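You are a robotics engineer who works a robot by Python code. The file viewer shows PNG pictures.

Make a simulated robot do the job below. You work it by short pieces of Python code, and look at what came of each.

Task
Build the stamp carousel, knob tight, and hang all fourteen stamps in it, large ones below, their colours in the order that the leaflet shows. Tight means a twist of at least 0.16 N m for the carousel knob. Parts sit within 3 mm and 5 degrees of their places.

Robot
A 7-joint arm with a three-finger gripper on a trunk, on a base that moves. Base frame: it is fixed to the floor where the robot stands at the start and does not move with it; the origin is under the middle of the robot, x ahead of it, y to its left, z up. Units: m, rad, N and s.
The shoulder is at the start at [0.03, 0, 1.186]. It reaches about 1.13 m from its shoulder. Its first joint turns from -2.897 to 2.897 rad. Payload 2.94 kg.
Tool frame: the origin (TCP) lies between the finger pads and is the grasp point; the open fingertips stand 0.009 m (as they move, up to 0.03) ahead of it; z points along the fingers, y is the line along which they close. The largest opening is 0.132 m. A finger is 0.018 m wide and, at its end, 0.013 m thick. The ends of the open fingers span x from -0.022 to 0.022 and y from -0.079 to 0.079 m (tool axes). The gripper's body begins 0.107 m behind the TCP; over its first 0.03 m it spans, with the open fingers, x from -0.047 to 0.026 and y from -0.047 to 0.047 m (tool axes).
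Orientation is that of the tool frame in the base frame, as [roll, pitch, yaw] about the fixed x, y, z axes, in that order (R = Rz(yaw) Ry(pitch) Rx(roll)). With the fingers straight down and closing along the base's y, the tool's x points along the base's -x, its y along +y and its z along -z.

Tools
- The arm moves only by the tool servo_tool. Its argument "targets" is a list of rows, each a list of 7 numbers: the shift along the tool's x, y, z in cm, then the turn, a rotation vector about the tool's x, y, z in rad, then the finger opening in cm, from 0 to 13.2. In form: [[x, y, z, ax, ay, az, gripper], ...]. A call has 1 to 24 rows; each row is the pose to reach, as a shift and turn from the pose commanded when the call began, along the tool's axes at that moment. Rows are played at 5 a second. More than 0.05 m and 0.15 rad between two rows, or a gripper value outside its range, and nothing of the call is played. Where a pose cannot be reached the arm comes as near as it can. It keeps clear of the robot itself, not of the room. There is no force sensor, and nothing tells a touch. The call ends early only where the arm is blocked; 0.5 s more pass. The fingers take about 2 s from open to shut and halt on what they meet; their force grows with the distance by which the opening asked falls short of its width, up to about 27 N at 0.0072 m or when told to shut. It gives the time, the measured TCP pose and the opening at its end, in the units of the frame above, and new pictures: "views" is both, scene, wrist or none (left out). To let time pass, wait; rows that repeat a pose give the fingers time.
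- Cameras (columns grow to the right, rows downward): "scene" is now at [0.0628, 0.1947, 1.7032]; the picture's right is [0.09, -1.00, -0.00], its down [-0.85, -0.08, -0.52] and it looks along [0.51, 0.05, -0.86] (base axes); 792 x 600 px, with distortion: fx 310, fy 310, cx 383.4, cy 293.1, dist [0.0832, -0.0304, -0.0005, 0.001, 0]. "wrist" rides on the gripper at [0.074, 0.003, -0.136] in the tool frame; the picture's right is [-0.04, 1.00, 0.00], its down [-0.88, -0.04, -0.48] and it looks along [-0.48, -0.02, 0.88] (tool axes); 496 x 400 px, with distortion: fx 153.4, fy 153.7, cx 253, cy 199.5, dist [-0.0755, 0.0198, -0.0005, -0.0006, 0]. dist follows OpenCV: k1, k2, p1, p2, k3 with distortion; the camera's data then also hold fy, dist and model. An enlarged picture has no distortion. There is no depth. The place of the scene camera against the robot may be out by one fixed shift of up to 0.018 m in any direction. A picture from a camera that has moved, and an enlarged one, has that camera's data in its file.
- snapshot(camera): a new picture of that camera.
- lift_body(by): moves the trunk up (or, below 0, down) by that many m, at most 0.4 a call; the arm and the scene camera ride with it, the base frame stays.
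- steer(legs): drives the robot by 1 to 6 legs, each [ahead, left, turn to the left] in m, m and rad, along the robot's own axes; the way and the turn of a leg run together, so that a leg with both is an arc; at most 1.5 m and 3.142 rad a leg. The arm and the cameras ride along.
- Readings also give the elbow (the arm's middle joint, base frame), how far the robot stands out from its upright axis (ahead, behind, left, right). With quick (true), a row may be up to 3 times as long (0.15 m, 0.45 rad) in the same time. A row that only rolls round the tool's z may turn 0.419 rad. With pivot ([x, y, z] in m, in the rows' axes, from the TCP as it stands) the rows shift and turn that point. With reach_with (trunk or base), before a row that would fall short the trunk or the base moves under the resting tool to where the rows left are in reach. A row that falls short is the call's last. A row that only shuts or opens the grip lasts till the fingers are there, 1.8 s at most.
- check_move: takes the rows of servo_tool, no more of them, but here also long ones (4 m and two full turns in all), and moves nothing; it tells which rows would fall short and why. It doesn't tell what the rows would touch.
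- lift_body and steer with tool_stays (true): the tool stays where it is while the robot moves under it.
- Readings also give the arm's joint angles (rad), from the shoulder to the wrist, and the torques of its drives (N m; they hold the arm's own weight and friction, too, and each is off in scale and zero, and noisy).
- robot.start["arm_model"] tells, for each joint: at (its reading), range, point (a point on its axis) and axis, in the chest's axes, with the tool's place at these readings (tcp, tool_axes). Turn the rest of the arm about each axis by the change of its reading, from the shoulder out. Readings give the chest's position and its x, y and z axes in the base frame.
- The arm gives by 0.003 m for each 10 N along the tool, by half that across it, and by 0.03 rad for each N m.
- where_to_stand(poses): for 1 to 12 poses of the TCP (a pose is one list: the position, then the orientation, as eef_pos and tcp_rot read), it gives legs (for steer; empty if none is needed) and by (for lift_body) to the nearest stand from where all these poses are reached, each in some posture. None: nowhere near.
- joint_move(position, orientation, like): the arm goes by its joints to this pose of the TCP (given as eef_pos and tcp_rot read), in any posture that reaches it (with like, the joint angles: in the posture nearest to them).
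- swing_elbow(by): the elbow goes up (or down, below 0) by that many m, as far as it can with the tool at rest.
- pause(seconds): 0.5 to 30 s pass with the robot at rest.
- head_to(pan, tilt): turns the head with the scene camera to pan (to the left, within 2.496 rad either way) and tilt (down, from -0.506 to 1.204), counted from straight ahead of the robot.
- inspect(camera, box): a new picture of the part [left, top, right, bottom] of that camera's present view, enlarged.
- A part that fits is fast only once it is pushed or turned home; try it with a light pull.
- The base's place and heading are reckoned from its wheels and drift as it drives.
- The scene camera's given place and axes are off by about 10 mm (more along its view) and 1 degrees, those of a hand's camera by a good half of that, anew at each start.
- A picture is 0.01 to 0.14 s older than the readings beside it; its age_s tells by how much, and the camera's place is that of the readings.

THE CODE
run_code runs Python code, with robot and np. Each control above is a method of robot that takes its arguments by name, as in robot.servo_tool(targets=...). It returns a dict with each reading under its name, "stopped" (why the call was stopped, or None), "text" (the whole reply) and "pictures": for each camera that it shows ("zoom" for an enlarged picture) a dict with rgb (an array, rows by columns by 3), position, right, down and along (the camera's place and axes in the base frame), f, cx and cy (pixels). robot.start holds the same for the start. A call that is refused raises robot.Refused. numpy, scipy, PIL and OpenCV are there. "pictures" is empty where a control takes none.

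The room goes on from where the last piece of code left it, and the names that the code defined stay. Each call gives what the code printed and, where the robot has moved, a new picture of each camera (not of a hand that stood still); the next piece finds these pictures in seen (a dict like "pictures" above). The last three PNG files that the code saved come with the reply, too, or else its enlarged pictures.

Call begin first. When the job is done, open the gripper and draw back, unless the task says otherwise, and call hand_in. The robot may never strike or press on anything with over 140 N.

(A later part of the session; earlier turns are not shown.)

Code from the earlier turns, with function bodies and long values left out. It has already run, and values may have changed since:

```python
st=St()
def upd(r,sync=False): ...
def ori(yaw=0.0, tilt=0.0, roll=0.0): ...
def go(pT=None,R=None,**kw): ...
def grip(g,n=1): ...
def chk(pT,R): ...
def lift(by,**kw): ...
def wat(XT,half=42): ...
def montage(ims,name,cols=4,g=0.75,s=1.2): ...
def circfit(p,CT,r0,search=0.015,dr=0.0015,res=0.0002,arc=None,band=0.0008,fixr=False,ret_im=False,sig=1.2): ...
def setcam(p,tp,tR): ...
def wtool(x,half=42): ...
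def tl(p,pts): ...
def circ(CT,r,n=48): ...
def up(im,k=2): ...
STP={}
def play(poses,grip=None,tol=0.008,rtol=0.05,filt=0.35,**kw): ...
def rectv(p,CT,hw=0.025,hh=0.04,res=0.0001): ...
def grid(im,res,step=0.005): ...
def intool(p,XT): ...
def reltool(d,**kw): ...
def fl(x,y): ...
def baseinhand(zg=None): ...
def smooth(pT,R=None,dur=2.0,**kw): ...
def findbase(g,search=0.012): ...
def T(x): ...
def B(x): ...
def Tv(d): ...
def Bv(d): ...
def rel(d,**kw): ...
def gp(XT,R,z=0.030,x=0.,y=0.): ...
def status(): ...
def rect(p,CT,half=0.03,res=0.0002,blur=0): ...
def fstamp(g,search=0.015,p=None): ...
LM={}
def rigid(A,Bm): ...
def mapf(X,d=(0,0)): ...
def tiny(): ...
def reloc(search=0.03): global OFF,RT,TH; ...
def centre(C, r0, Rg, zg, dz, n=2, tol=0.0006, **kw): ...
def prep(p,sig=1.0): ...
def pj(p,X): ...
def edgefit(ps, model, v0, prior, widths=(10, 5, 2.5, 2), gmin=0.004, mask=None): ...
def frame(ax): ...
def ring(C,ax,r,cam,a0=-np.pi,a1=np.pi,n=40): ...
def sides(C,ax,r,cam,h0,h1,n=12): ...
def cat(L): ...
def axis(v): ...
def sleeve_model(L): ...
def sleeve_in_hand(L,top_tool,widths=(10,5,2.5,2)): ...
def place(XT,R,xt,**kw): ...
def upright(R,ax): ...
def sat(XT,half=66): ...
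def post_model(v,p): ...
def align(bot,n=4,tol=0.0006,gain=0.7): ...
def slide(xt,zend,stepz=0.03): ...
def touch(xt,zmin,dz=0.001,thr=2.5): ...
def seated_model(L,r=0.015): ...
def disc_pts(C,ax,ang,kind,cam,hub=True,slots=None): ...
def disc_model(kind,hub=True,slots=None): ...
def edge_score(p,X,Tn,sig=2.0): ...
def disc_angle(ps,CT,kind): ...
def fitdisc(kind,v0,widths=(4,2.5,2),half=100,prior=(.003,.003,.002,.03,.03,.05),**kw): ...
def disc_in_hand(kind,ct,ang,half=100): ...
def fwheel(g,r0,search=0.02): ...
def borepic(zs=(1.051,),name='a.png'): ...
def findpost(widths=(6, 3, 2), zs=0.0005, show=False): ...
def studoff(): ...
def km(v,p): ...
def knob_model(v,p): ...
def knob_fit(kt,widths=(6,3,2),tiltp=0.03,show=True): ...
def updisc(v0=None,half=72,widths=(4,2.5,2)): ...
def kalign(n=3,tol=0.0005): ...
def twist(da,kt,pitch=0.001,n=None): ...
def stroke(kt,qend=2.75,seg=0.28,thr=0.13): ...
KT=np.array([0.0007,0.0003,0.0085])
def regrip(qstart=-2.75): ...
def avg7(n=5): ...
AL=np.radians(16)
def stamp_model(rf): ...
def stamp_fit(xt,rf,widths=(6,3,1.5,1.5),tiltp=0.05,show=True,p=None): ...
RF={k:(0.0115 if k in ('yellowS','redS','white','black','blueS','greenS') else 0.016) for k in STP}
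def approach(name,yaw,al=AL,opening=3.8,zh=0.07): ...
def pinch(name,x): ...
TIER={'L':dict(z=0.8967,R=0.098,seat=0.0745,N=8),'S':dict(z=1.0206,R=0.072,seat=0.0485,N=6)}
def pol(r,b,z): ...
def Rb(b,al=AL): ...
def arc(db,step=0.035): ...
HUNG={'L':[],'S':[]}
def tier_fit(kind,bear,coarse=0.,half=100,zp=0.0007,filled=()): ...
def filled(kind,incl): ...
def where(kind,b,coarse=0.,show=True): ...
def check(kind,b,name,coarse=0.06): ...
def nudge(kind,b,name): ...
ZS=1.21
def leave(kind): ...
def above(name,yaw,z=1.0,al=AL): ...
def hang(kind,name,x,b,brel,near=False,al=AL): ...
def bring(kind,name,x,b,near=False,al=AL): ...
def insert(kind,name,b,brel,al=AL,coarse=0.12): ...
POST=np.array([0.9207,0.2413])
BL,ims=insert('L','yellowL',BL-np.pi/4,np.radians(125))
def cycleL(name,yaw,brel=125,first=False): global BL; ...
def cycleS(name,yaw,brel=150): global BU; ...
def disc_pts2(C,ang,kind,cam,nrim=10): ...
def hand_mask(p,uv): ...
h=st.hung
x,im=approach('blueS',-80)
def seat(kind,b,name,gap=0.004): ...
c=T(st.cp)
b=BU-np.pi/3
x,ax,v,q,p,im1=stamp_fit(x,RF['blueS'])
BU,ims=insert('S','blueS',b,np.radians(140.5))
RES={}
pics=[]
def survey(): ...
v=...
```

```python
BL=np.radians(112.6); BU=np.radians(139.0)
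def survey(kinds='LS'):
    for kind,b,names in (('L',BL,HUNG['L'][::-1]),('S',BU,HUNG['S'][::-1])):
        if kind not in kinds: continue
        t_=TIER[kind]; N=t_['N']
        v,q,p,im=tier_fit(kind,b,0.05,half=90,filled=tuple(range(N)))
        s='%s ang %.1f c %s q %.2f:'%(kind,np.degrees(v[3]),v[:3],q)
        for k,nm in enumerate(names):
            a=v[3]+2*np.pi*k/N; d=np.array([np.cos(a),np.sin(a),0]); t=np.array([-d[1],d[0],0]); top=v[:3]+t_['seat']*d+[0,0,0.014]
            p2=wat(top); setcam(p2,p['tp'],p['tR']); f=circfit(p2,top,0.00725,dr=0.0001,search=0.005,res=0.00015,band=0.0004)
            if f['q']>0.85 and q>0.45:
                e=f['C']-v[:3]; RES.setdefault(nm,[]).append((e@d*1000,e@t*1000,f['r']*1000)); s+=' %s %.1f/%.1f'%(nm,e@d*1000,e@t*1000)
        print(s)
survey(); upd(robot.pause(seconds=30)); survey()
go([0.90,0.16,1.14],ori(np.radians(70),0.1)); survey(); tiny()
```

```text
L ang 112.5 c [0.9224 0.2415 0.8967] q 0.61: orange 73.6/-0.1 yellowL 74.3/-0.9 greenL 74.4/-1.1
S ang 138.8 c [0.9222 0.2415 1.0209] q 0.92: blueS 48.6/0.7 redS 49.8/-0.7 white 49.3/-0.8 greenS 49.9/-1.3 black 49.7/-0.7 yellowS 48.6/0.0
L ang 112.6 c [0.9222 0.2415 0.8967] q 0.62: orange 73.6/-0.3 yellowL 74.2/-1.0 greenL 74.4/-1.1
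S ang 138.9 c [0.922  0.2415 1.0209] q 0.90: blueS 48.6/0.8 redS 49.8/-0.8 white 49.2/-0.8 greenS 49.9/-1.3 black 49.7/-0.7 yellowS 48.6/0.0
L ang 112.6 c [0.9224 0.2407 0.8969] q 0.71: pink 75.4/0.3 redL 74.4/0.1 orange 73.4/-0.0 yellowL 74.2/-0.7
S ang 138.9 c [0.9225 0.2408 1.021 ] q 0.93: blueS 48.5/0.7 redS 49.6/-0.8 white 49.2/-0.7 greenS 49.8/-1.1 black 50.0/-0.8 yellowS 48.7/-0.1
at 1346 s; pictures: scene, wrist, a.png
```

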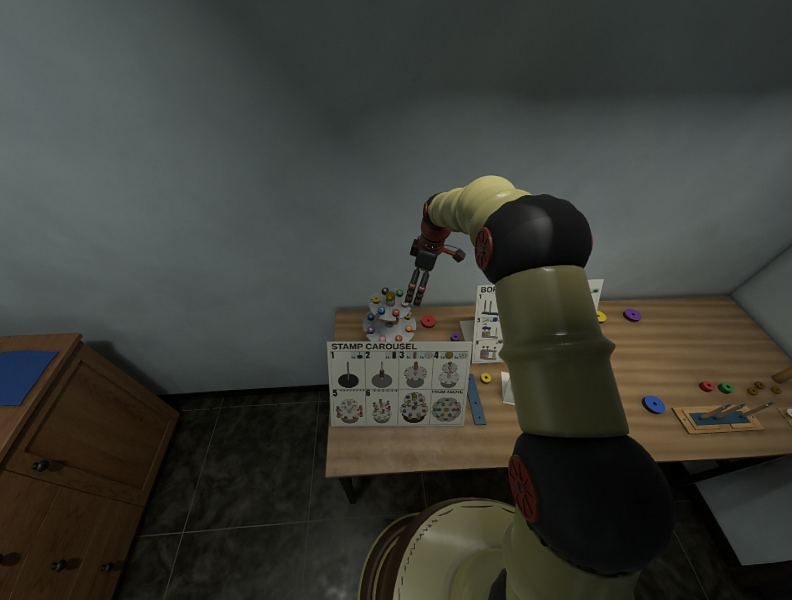

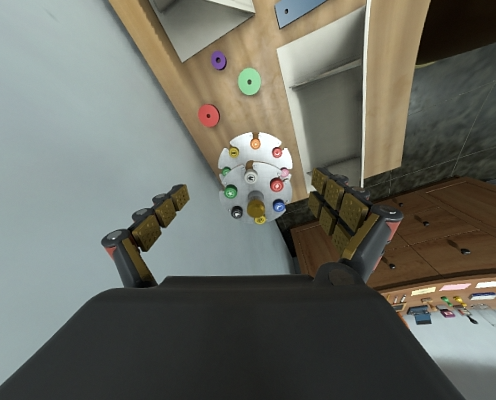

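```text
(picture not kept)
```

```python
POST=np.array([0.9218,0.2413])
def meas_top(name):
    global BU
    names=HUNG['S'][::-1]; k=names.index(name)
    v,q,p,im=tier_fit('S',BU,0.04,half=100,filled=tuple(range(6))); 
    a=v[3]+k*np.pi/3; d=np.array([np.cos(a),np.sin(a),0]); t=np.array([-d[1],d[0],0]); top=v[:3]+0.0485*d+[0,0,0.014]
    p2=wat(top); setcam(p2,p['tp'],p['tR']); f=circfit(p2,top,0.00725,dr=0.0001,search=0.005,res=0.00015,band=0.0004); e=f['C']-v[:3]
    print('  ',name,'r %.1f lat %.1f'%(e@d*1000,e@t*1000),'ang %.1f z %.4f q %.2f ring %.2f'%(np.degrees(v[3]),v[2],q,f['q'])); assert q>0.6 and f['q']>0.8
    return dict(x=intool(p,f['C']),r=e@d,lat=e@t,d=d,t=t,im=im,C=f['C'],ang=v[3])
def nudge_top(name,flip=False,turn=0.):
    global BU
    k=HUNG['S'][::-1].index(name); b=BU+k*np.pi/3
    yaw=(b+np.radians(12)) if flip else (b-np.pi-np.radians(12)); yaw=(yaw+np.pi)%(2*np.pi)-np.pi; Rg=ori(yaw,0)
    c=T(st.cp); go([c[0],c[1],1.13]); go(pol(0.049,b,1.13),ori((yaw+np.arctan2(*(-Tv(st.cR[:,0]))[1::-1]))/2,0),grip=3.15); go(pol(0.049,b,1.13),Rg)
    go(pol(0.049,b,1.0346+0.036),Rg,step=0.015)
    for i in range(3):
        m=meas_top(name); e=m['x']-[0,0.0002,0.036]
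        if np.linalg.norm(e[:2])<0.0009 or i==2: break
        reltool([0.7*e[0],0.7*e[1],0])
    assert np.linalg.norm(e[:2])<0.0016
    reltool([0,0,m['x'][2]-0.0215],step=0.004); m=meas_top(name); print('   in tool',m['x'])
    grip(2.0,1); rel([0,0,0.0005]); m=meas_top(name)
    if turn: arc(turn,0.015); BU+=turn; m=meas_top(name)
    for i in range(3):
        dr=0.0477-m['r']
        if abs(dr)<0.0006: break
        rel((0.9 if i==0 else 0.6)*m['d']*dr,step=0.001); m=meas_top(name)
    grip(2.85,1); rel([0,0,0.016],step=0.004); rel([0,0,0.02],grip=5.0,step=0.01); m=meas_top(name); BU=m['ang']; return m['im']
im=nudge_top('white',turn=np.radians(3.3)); montage([up(im)],'a.png',1,1,1)
```

```text
white r 49.3 lat -0.8 ang 138.9 z 1.0213 q 0.86 ring 1.00
   white r 49.3 lat -0.8 ang 138.8 z 1.0221 q 0.89 ring 1.00
   white r 49.3 lat -0.8 ang 138.9 z 1.0217 q 0.94 ring 1.00
   in tool [ 0.0006 -0.0014  0.0217]
   white r 48.8 lat -1.7 ang 138.0 z 1.0218 q 0.96 ring 1.00
   white r 48.5 lat -3.9 ang 143.9 z 1.0213 q 0.80 ring 1.00
   white r 48.2 lat -3.4 ang 143.5 z 1.0217 q 0.86 ring 1.00
   white r 47.9 lat 0.9 ang 137.9 z 1.0207 q 0.86 ring 1.00
at 1359 s; pictures: scene, wrist, a.png
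```

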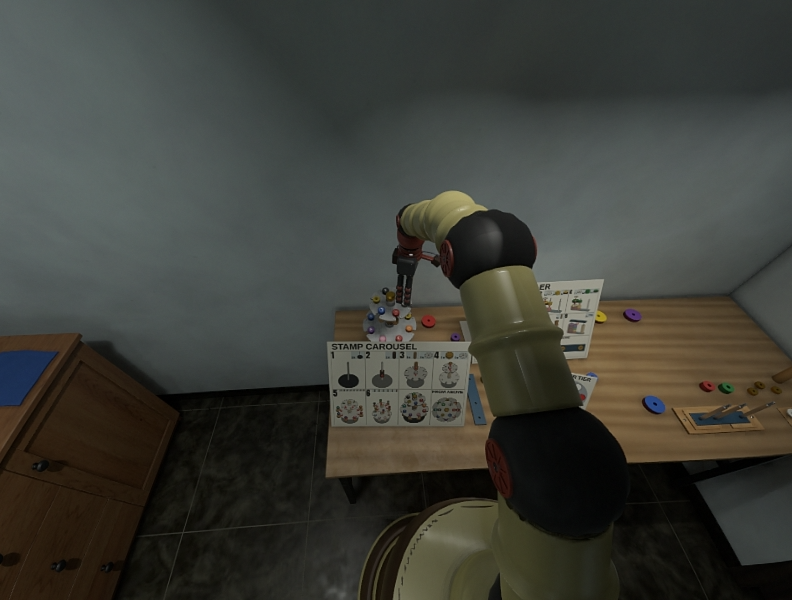

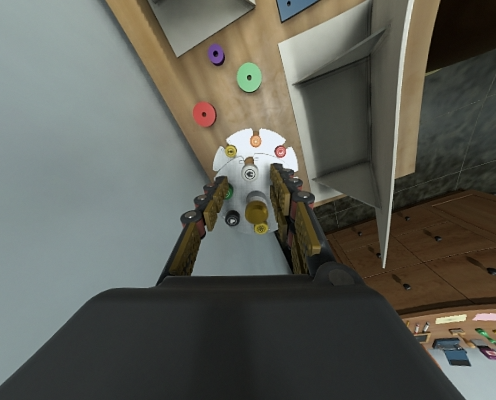

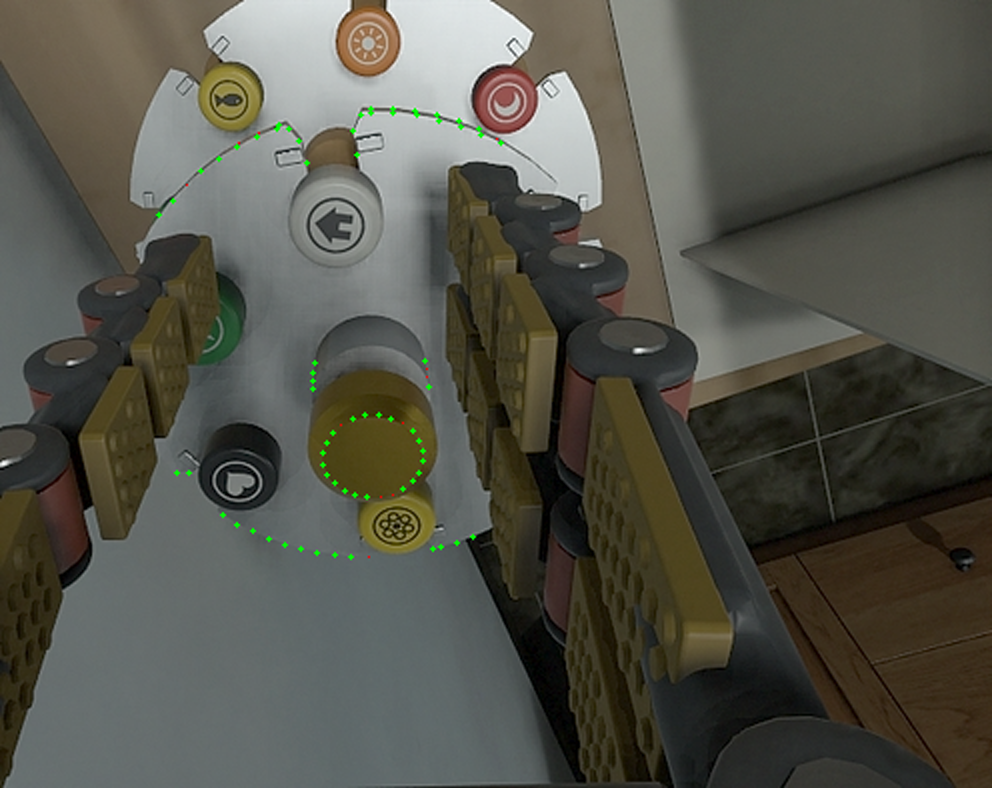

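```python
_arc=arc
def arc(db,step=0.035):
    global BU
    _arc(db,step); _arc(-np.radians(1.0),step); BU-=np.radians(2.0)
im=nudge_top('redS',turn=np.radians(6.5)); arc=_arc
go([0.92,0.24,1.16],ori(0,0),grip=13.2); 
v,q,p,im2=tier_fit('S',BU,0.15,half=90,filled=tuple(range(6))); BU=v[3]; survey(); montage([im,im2],'a.png',2,1,1)
```

```text
redS r 49.5 lat -0.7 ang 138.1 z 1.0209 q 0.82 ring 1.00
   redS r 49.5 lat -0.6 ang 138.1 z 1.0206 q 0.85 ring 1.00
   redS r 49.8 lat -0.7 ang 138.2 z 1.0206 q 0.86 ring 1.00
   in tool [ 0.0003 -0.0006  0.0212]
   redS r 49.5 lat -1.2 ang 138.0 z 1.0210 q 0.80 ring 1.00
   redS r 49.5 lat -0.2 ang 142.7 z 1.0209 q 0.87 ring 1.00
   redS r 47.8 lat 0.1 ang 142.7 z 1.0212 q 0.85 ring 1.00
   redS r 47.4 lat -0.0 ang 142.6 z 1.0207 q 0.89 ring 1.00
L ang 112.7 c [0.9216 0.2419 0.8972] q 0.59:
S ang 142.6 c [0.922  0.2418 1.0205] q 0.87: blueS 48.3/0.7 redS 47.3/-0.1 white 47.9/1.1 greenS 50.3/-1.2 black 50.0/-1.2 yellowS 48.6/-0.4
at 1377 s; pictures: scene, wrist, a.png
```

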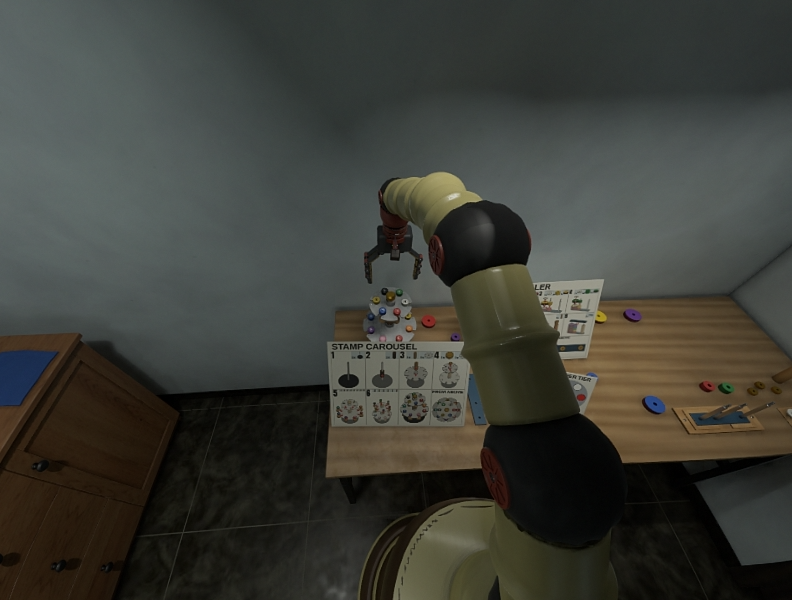

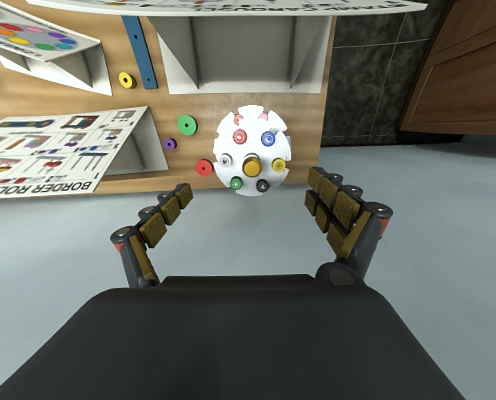

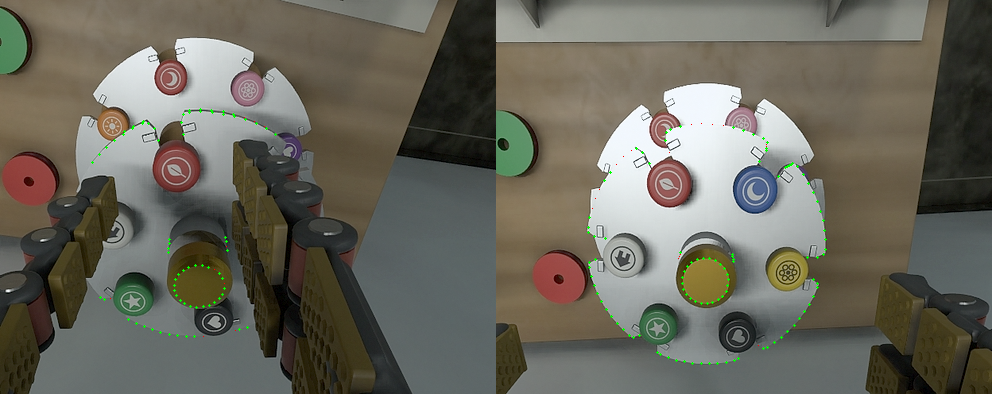

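```python
im=nudge_top('greenS'); montage([im],'a.png',2,1,1)
im1=nudge_top('black',flip=True)
go([0.92,0.24,1.16],ori(0,0),grip=13.2); 
v,q,p,im2=tier_fit('S',BU,0.1,half=90,filled=tuple(range(6))); BU=v[3]; survey(); montage([im,im1,im2],'a.png',3,1,1)
```

```text
greenS r 50.0 lat -1.5 ang 142.6 z 1.0220 q 0.83 ring 1.00
   greenS r 50.1 lat -1.6 ang 142.6 z 1.0213 q 0.86 ring 1.00
   greenS r 50.0 lat -1.5 ang 142.5 z 1.0218 q 0.84 ring 1.00
   greenS r 50.1 lat -1.7 ang 142.7 z 1.0218 q 0.85 ring 1.00
   in tool [-0.0009  0.0005  0.022 ]
   greenS r 49.6 lat -0.8 ang 142.6 z 1.0216 q 0.90 ring 1.00
   greenS r 48.6 lat -1.1 ang 142.7 z 1.0214 q 0.87 ring 1.00
   greenS r 48.0 lat -1.3 ang 142.6 z 1.0212 q 0.86 ring 1.00
   greenS r 48.8 lat -0.6 ang 142.4 z 1.0212 q 0.96 ring 1.00
   black r 49.9 lat -1.1 ang 142.6 z 1.0200 q 0.94 ring 1.00
   black r 49.8 lat -1.1 ang 142.6 z 1.0202 q 0.91 ring 1.00
   black r 49.7 lat -1.4 ang 142.7 z 1.0207 q 0.91 ring 1.00
   in tool [ 0.0002 -0.0006  0.022 ]
   black r 49.7 lat -0.9 ang 142.8 z 1.0209 q 0.84 ring 1.00
   black r 48.4 lat -0.2 ang 142.7 z 1.0208 q 0.86 ring 1.00
   black r 48.4 lat -0.1 ang 142.7 z 1.0211 q 0.85 ring 1.00
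   black r 47.5 lat -0.6 ang 142.7 z 1.0211 q 0.86 ring 1.00
   black r 47.4 lat -0.2 ang 142.7 z 1.0202 q 0.92 ring 1.00
L ang 112.8 c [0.9209 0.2408 0.8974] q 0.60:
S ang 142.6 c [0.9214 0.2407 1.0207] q 0.87: blueS 48.2/0.7 redS 47.4/0.0 white 47.9/1.1 greenS 49.2/-0.6 black 47.4/-0.2 yellowS 48.5/-0.4
at 1415 s; pictures: scene, wrist, a.png
```

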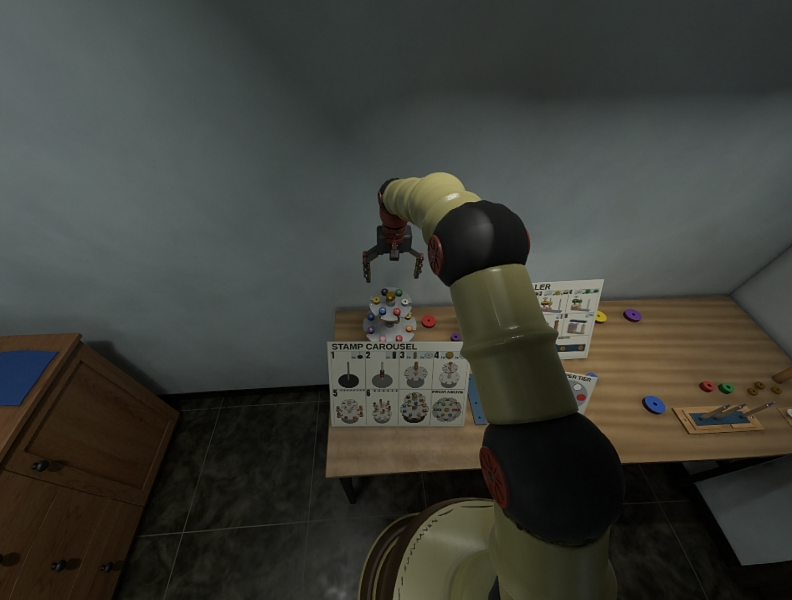

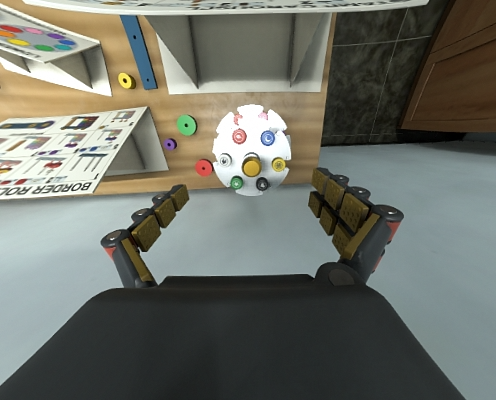

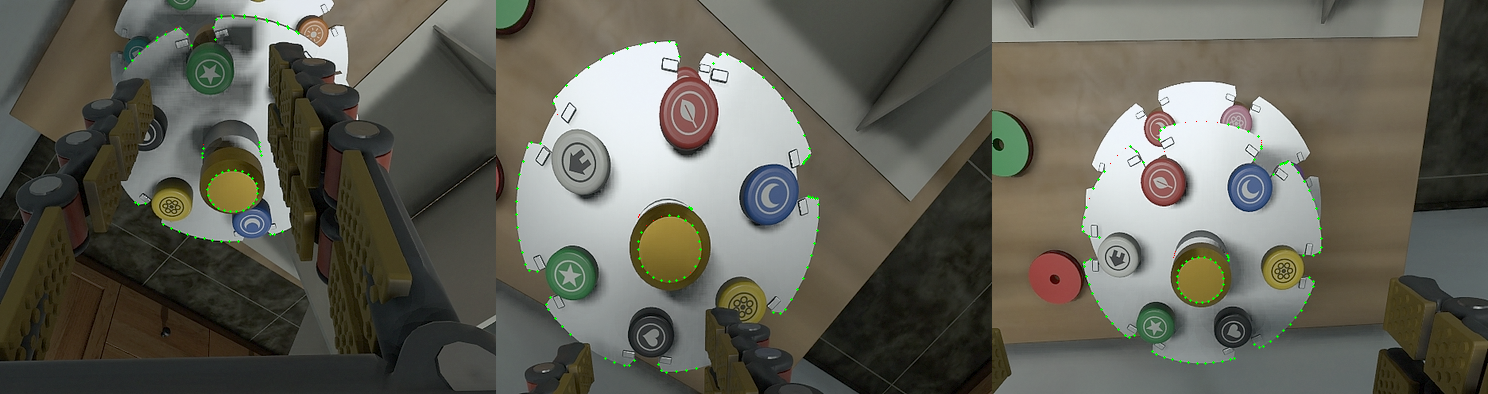

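```python
R0=ori(0,0)
go([*POST,1.11],R0,grip=4.6); go([*POST,1.0675+0.0085+0.004],R0,step=0.01)
kt=KT+[0,0,0.004]
for i in range(4):
    x,v,q,p,im=knob_fit(kt,(10,5,2.5,2),0.005); d=x-KT
    if np.linalg.norm(d)<0.0008 or i==3: break
    reltool(0.75*d); kt=x-0.75*d
assert q>0.6 and np.linalg.norm(d)<0.002
z0=avg7(6)[0]; grip(0.0); k,v,q,p,im=knob_fit(x,(6,3,2),0.005); print('zero',z0,'gripped',avg7(4)[0],st.q[6])
for i in range(8):
    twist(0.015,k); m,a=avg7(4); print('q7 %.3f net %.3f'%(st.q[6],m-z0))
    if m-z0>0.235: break
print('held',avg7(6)[0]-z0)
grip(5.0); upd(st.r,True); rel([0,0,0.07],step=0.015); tiny()
```

```text
knob [0.9207 0.2413 1.0678 0.0116 0.0701] in tool [-0.0003  0.0008  0.0129] q 0.30
 knob [ 0.9223  0.2424  1.0673 -0.0008 -0.0005] in tool [-0.0012  0.0009  0.0094] q 0.99
 knob [ 0.9217  0.2418  1.068  -0.0013 -0.0011] in tool [0.0002 0.0007 0.0083] q 0.98
 knob [ 0.9216  0.2419  1.0675 -0.0014  0.0001] in tool [0.0003 0.0003 0.0083] q 0.96
zero 0.028333333333333335 gripped -0.005 0.176
q7 0.187 net 0.282
held 0.25666666666666665
at 1431 s; pictures: scene, wrist, a.png
```

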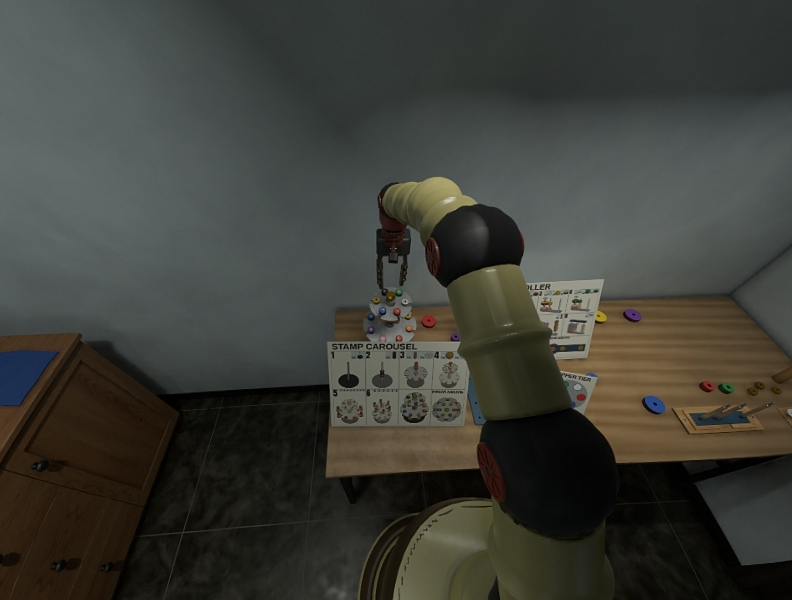

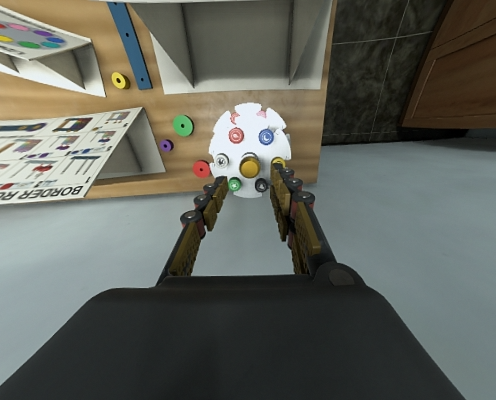

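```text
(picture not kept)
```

```python
RES={}; grip(13.2)
for pT,yaw,tl_ in [([0.96,0.18,1.13],115,0),([0.90,0.16,1.14],70,0.1),([0.88,0.24,1.16],0,0),([0.96,0.30,1.13],-115,0)]:
    if yaw==-115: go([0.92,0.27,1.16],ori(np.radians(-60),0))
    go(pT,ori(np.radians(yaw),tl_)); survey()
go([0.92,0.40,1.14],ori(np.radians(-85),0.5)); side=wat([*POST,0.94],85)
go([0.90,0.12,1.24],ori(0,0))
for k,(g,r0) in LM.items():
    if k in ('rw','gw','pr','yr'):
        f=fwheel(g,r0,0.01); print(k,np.round((f['C']-g)[:2]*1000,1),round(f['q'],2))
go([0.58,-0.20,1.30],ori(0,0)); status()
r=upd(robot.head_to(pan=-0.1,tilt=0.9)); st.S=r['pictures']['scene']; s=sat([*POST,0.97])
print({k:tuple(np.round(np.median(np.array(v),0)[:2],1).tolist()) for k,v in RES.items()},len(RES))
montage([up(side['rgb'][::-1,::-1]),s['rgb']],'a.png',2)
```

```text
L ang 112.7 c [0.9231 0.2419 0.8967] q 0.67: orange 73.6/-0.0 yellowL 74.3/-0.9 greenL 74.3/-1.1
S ang 142.7 c [0.9229 0.242  1.0207] q 0.92: blueS 48.5/0.9 redS 47.7/-0.3 white 47.9/0.6 greenS 48.7/-0.8 black 47.1/-0.0 yellowS 48.5/-0.1
L ang 112.6 c [0.9215 0.2413 0.8962] q 0.72: pink 75.4/0.1 redL 74.3/-0.0 orange 73.4/-0.0 yellowL 74.2/-0.7
S ang 142.6 c [0.9219 0.2414 1.0204] q 0.88: blueS 48.4/0.5 redS 47.3/-0.4 white 47.8/0.9 greenS 48.8/-0.7 black 47.3/-0.1 yellowS 48.7/-0.3
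L ang 112.7 c [0.9207 0.2421 0.897 ] q 0.64: pink 74.7/0.1 redL 74.1/0.5
S ang 142.6 c [0.9213 0.242  1.0205] q 0.86: blueS 48.3/0.7 redS 47.3/-0.1 white 47.9/1.2 greenS 49.2/-0.6 black 47.5/-0.1 yellowS 48.6/-0.5
L ang 112.7 c [0.9203 0.2431 0.8971] q 0.67: purple 74.0/1.0 teal 73.7/-0.5 blueL 74.2/-1.5
S ang 142.7 c [0.9202 0.2423 1.0203] q 0.87: blueS 48.3/1.1 redS 47.7/0.2 white 48.3/0.9 greenS 49.3/-1.1 black 47.2/-0.5 yellowS 48.2/-0.3
rw [-0.1  1.5] 1.0
gw [-0.   1.8] 1.0
pr [-0.3  1.4] 1.0
yr [-0.4  1.9] 1.0
tcpT [ 0.5812 -0.201   1.2997] err mm [ 0.8 -0.6 -0.2] rot [-0.0011 -0.0004  0.0006] w 0.1318 
 q [ 0.689 -0.026  0.387  1.74   0.     1.035 -0.698] tau [ -0.87 -22.72 -13.82 -18.     0.15   0.17  -0.02] base [ 0.1679  0.1128 -0.0098] elbow [0.2839 0.0412 1.7452] chest z 1.3253
{'orange': (73.5, -0.0), 'yellowL': (74.3, -0.8), 'greenL': (74.3, -1.1), 'blueS': (48.4, 0.8), 'redS': (47.5, -0.2), 'white': (47.9, 0.9), 'greenS': (49.0, -0.7), 'black': (47.2, -0.1), 'yellowS': (48.6, -0.3), 'pink': (75.0, 0.1), 'redL': (74.2, 0.2), 'purple': (74.0, 1.0), 'teal': (73.7, -0.5), 'blueL': (74.2, -1.5)} 14
at 1458 s; pictures: scene, wrist, a.png
```

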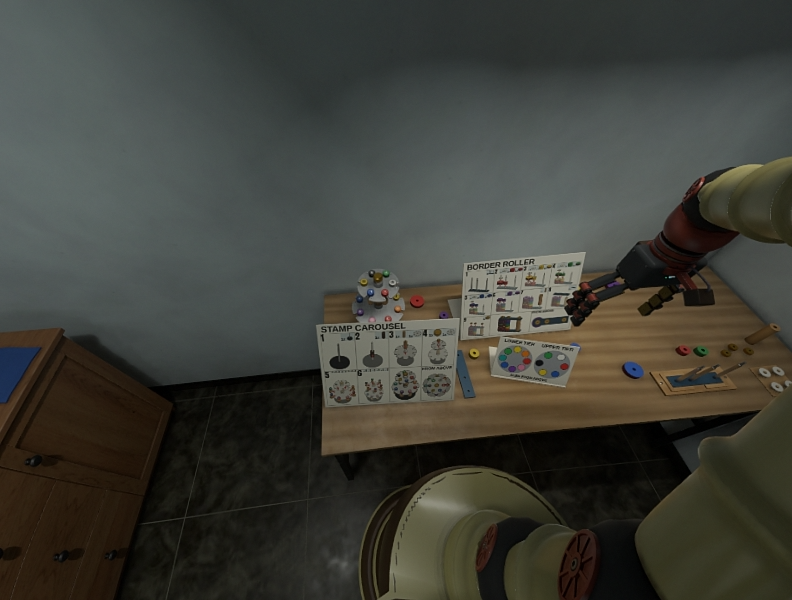

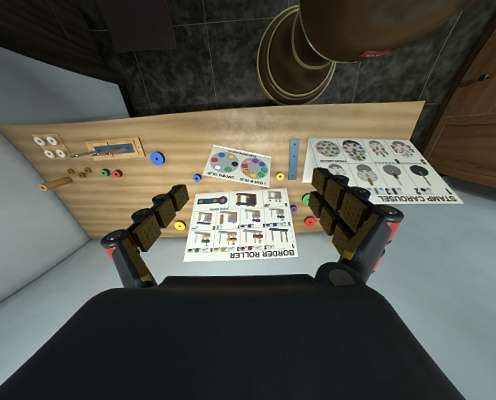

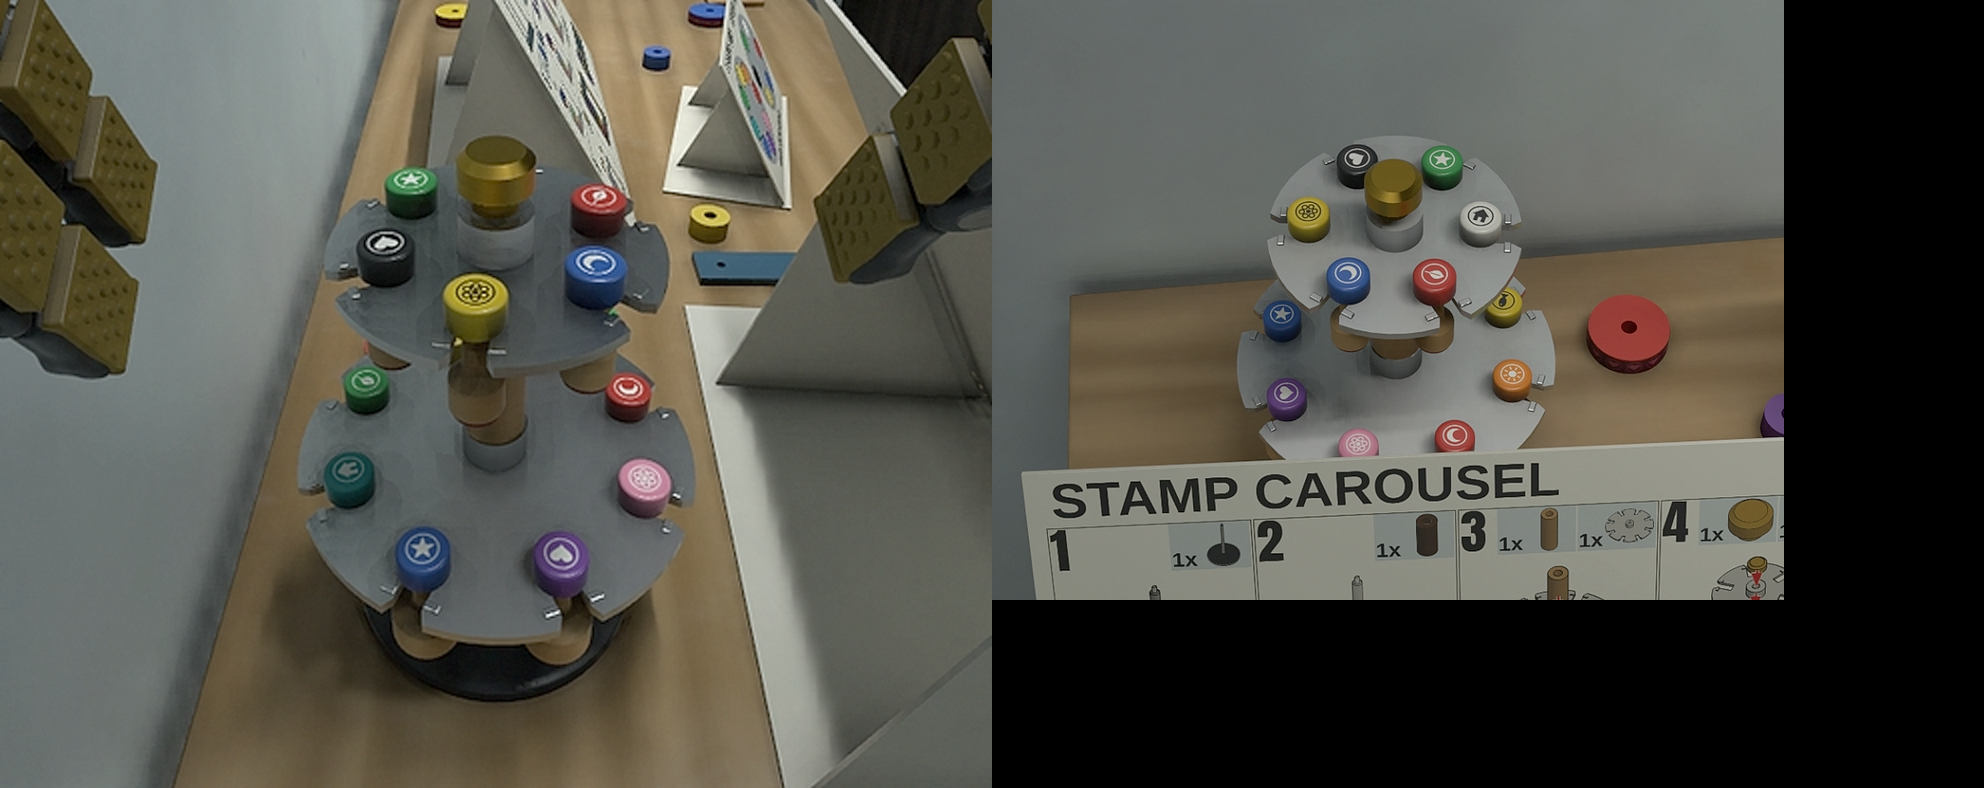

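Request:
hand_in()

```text
Handed in.
```

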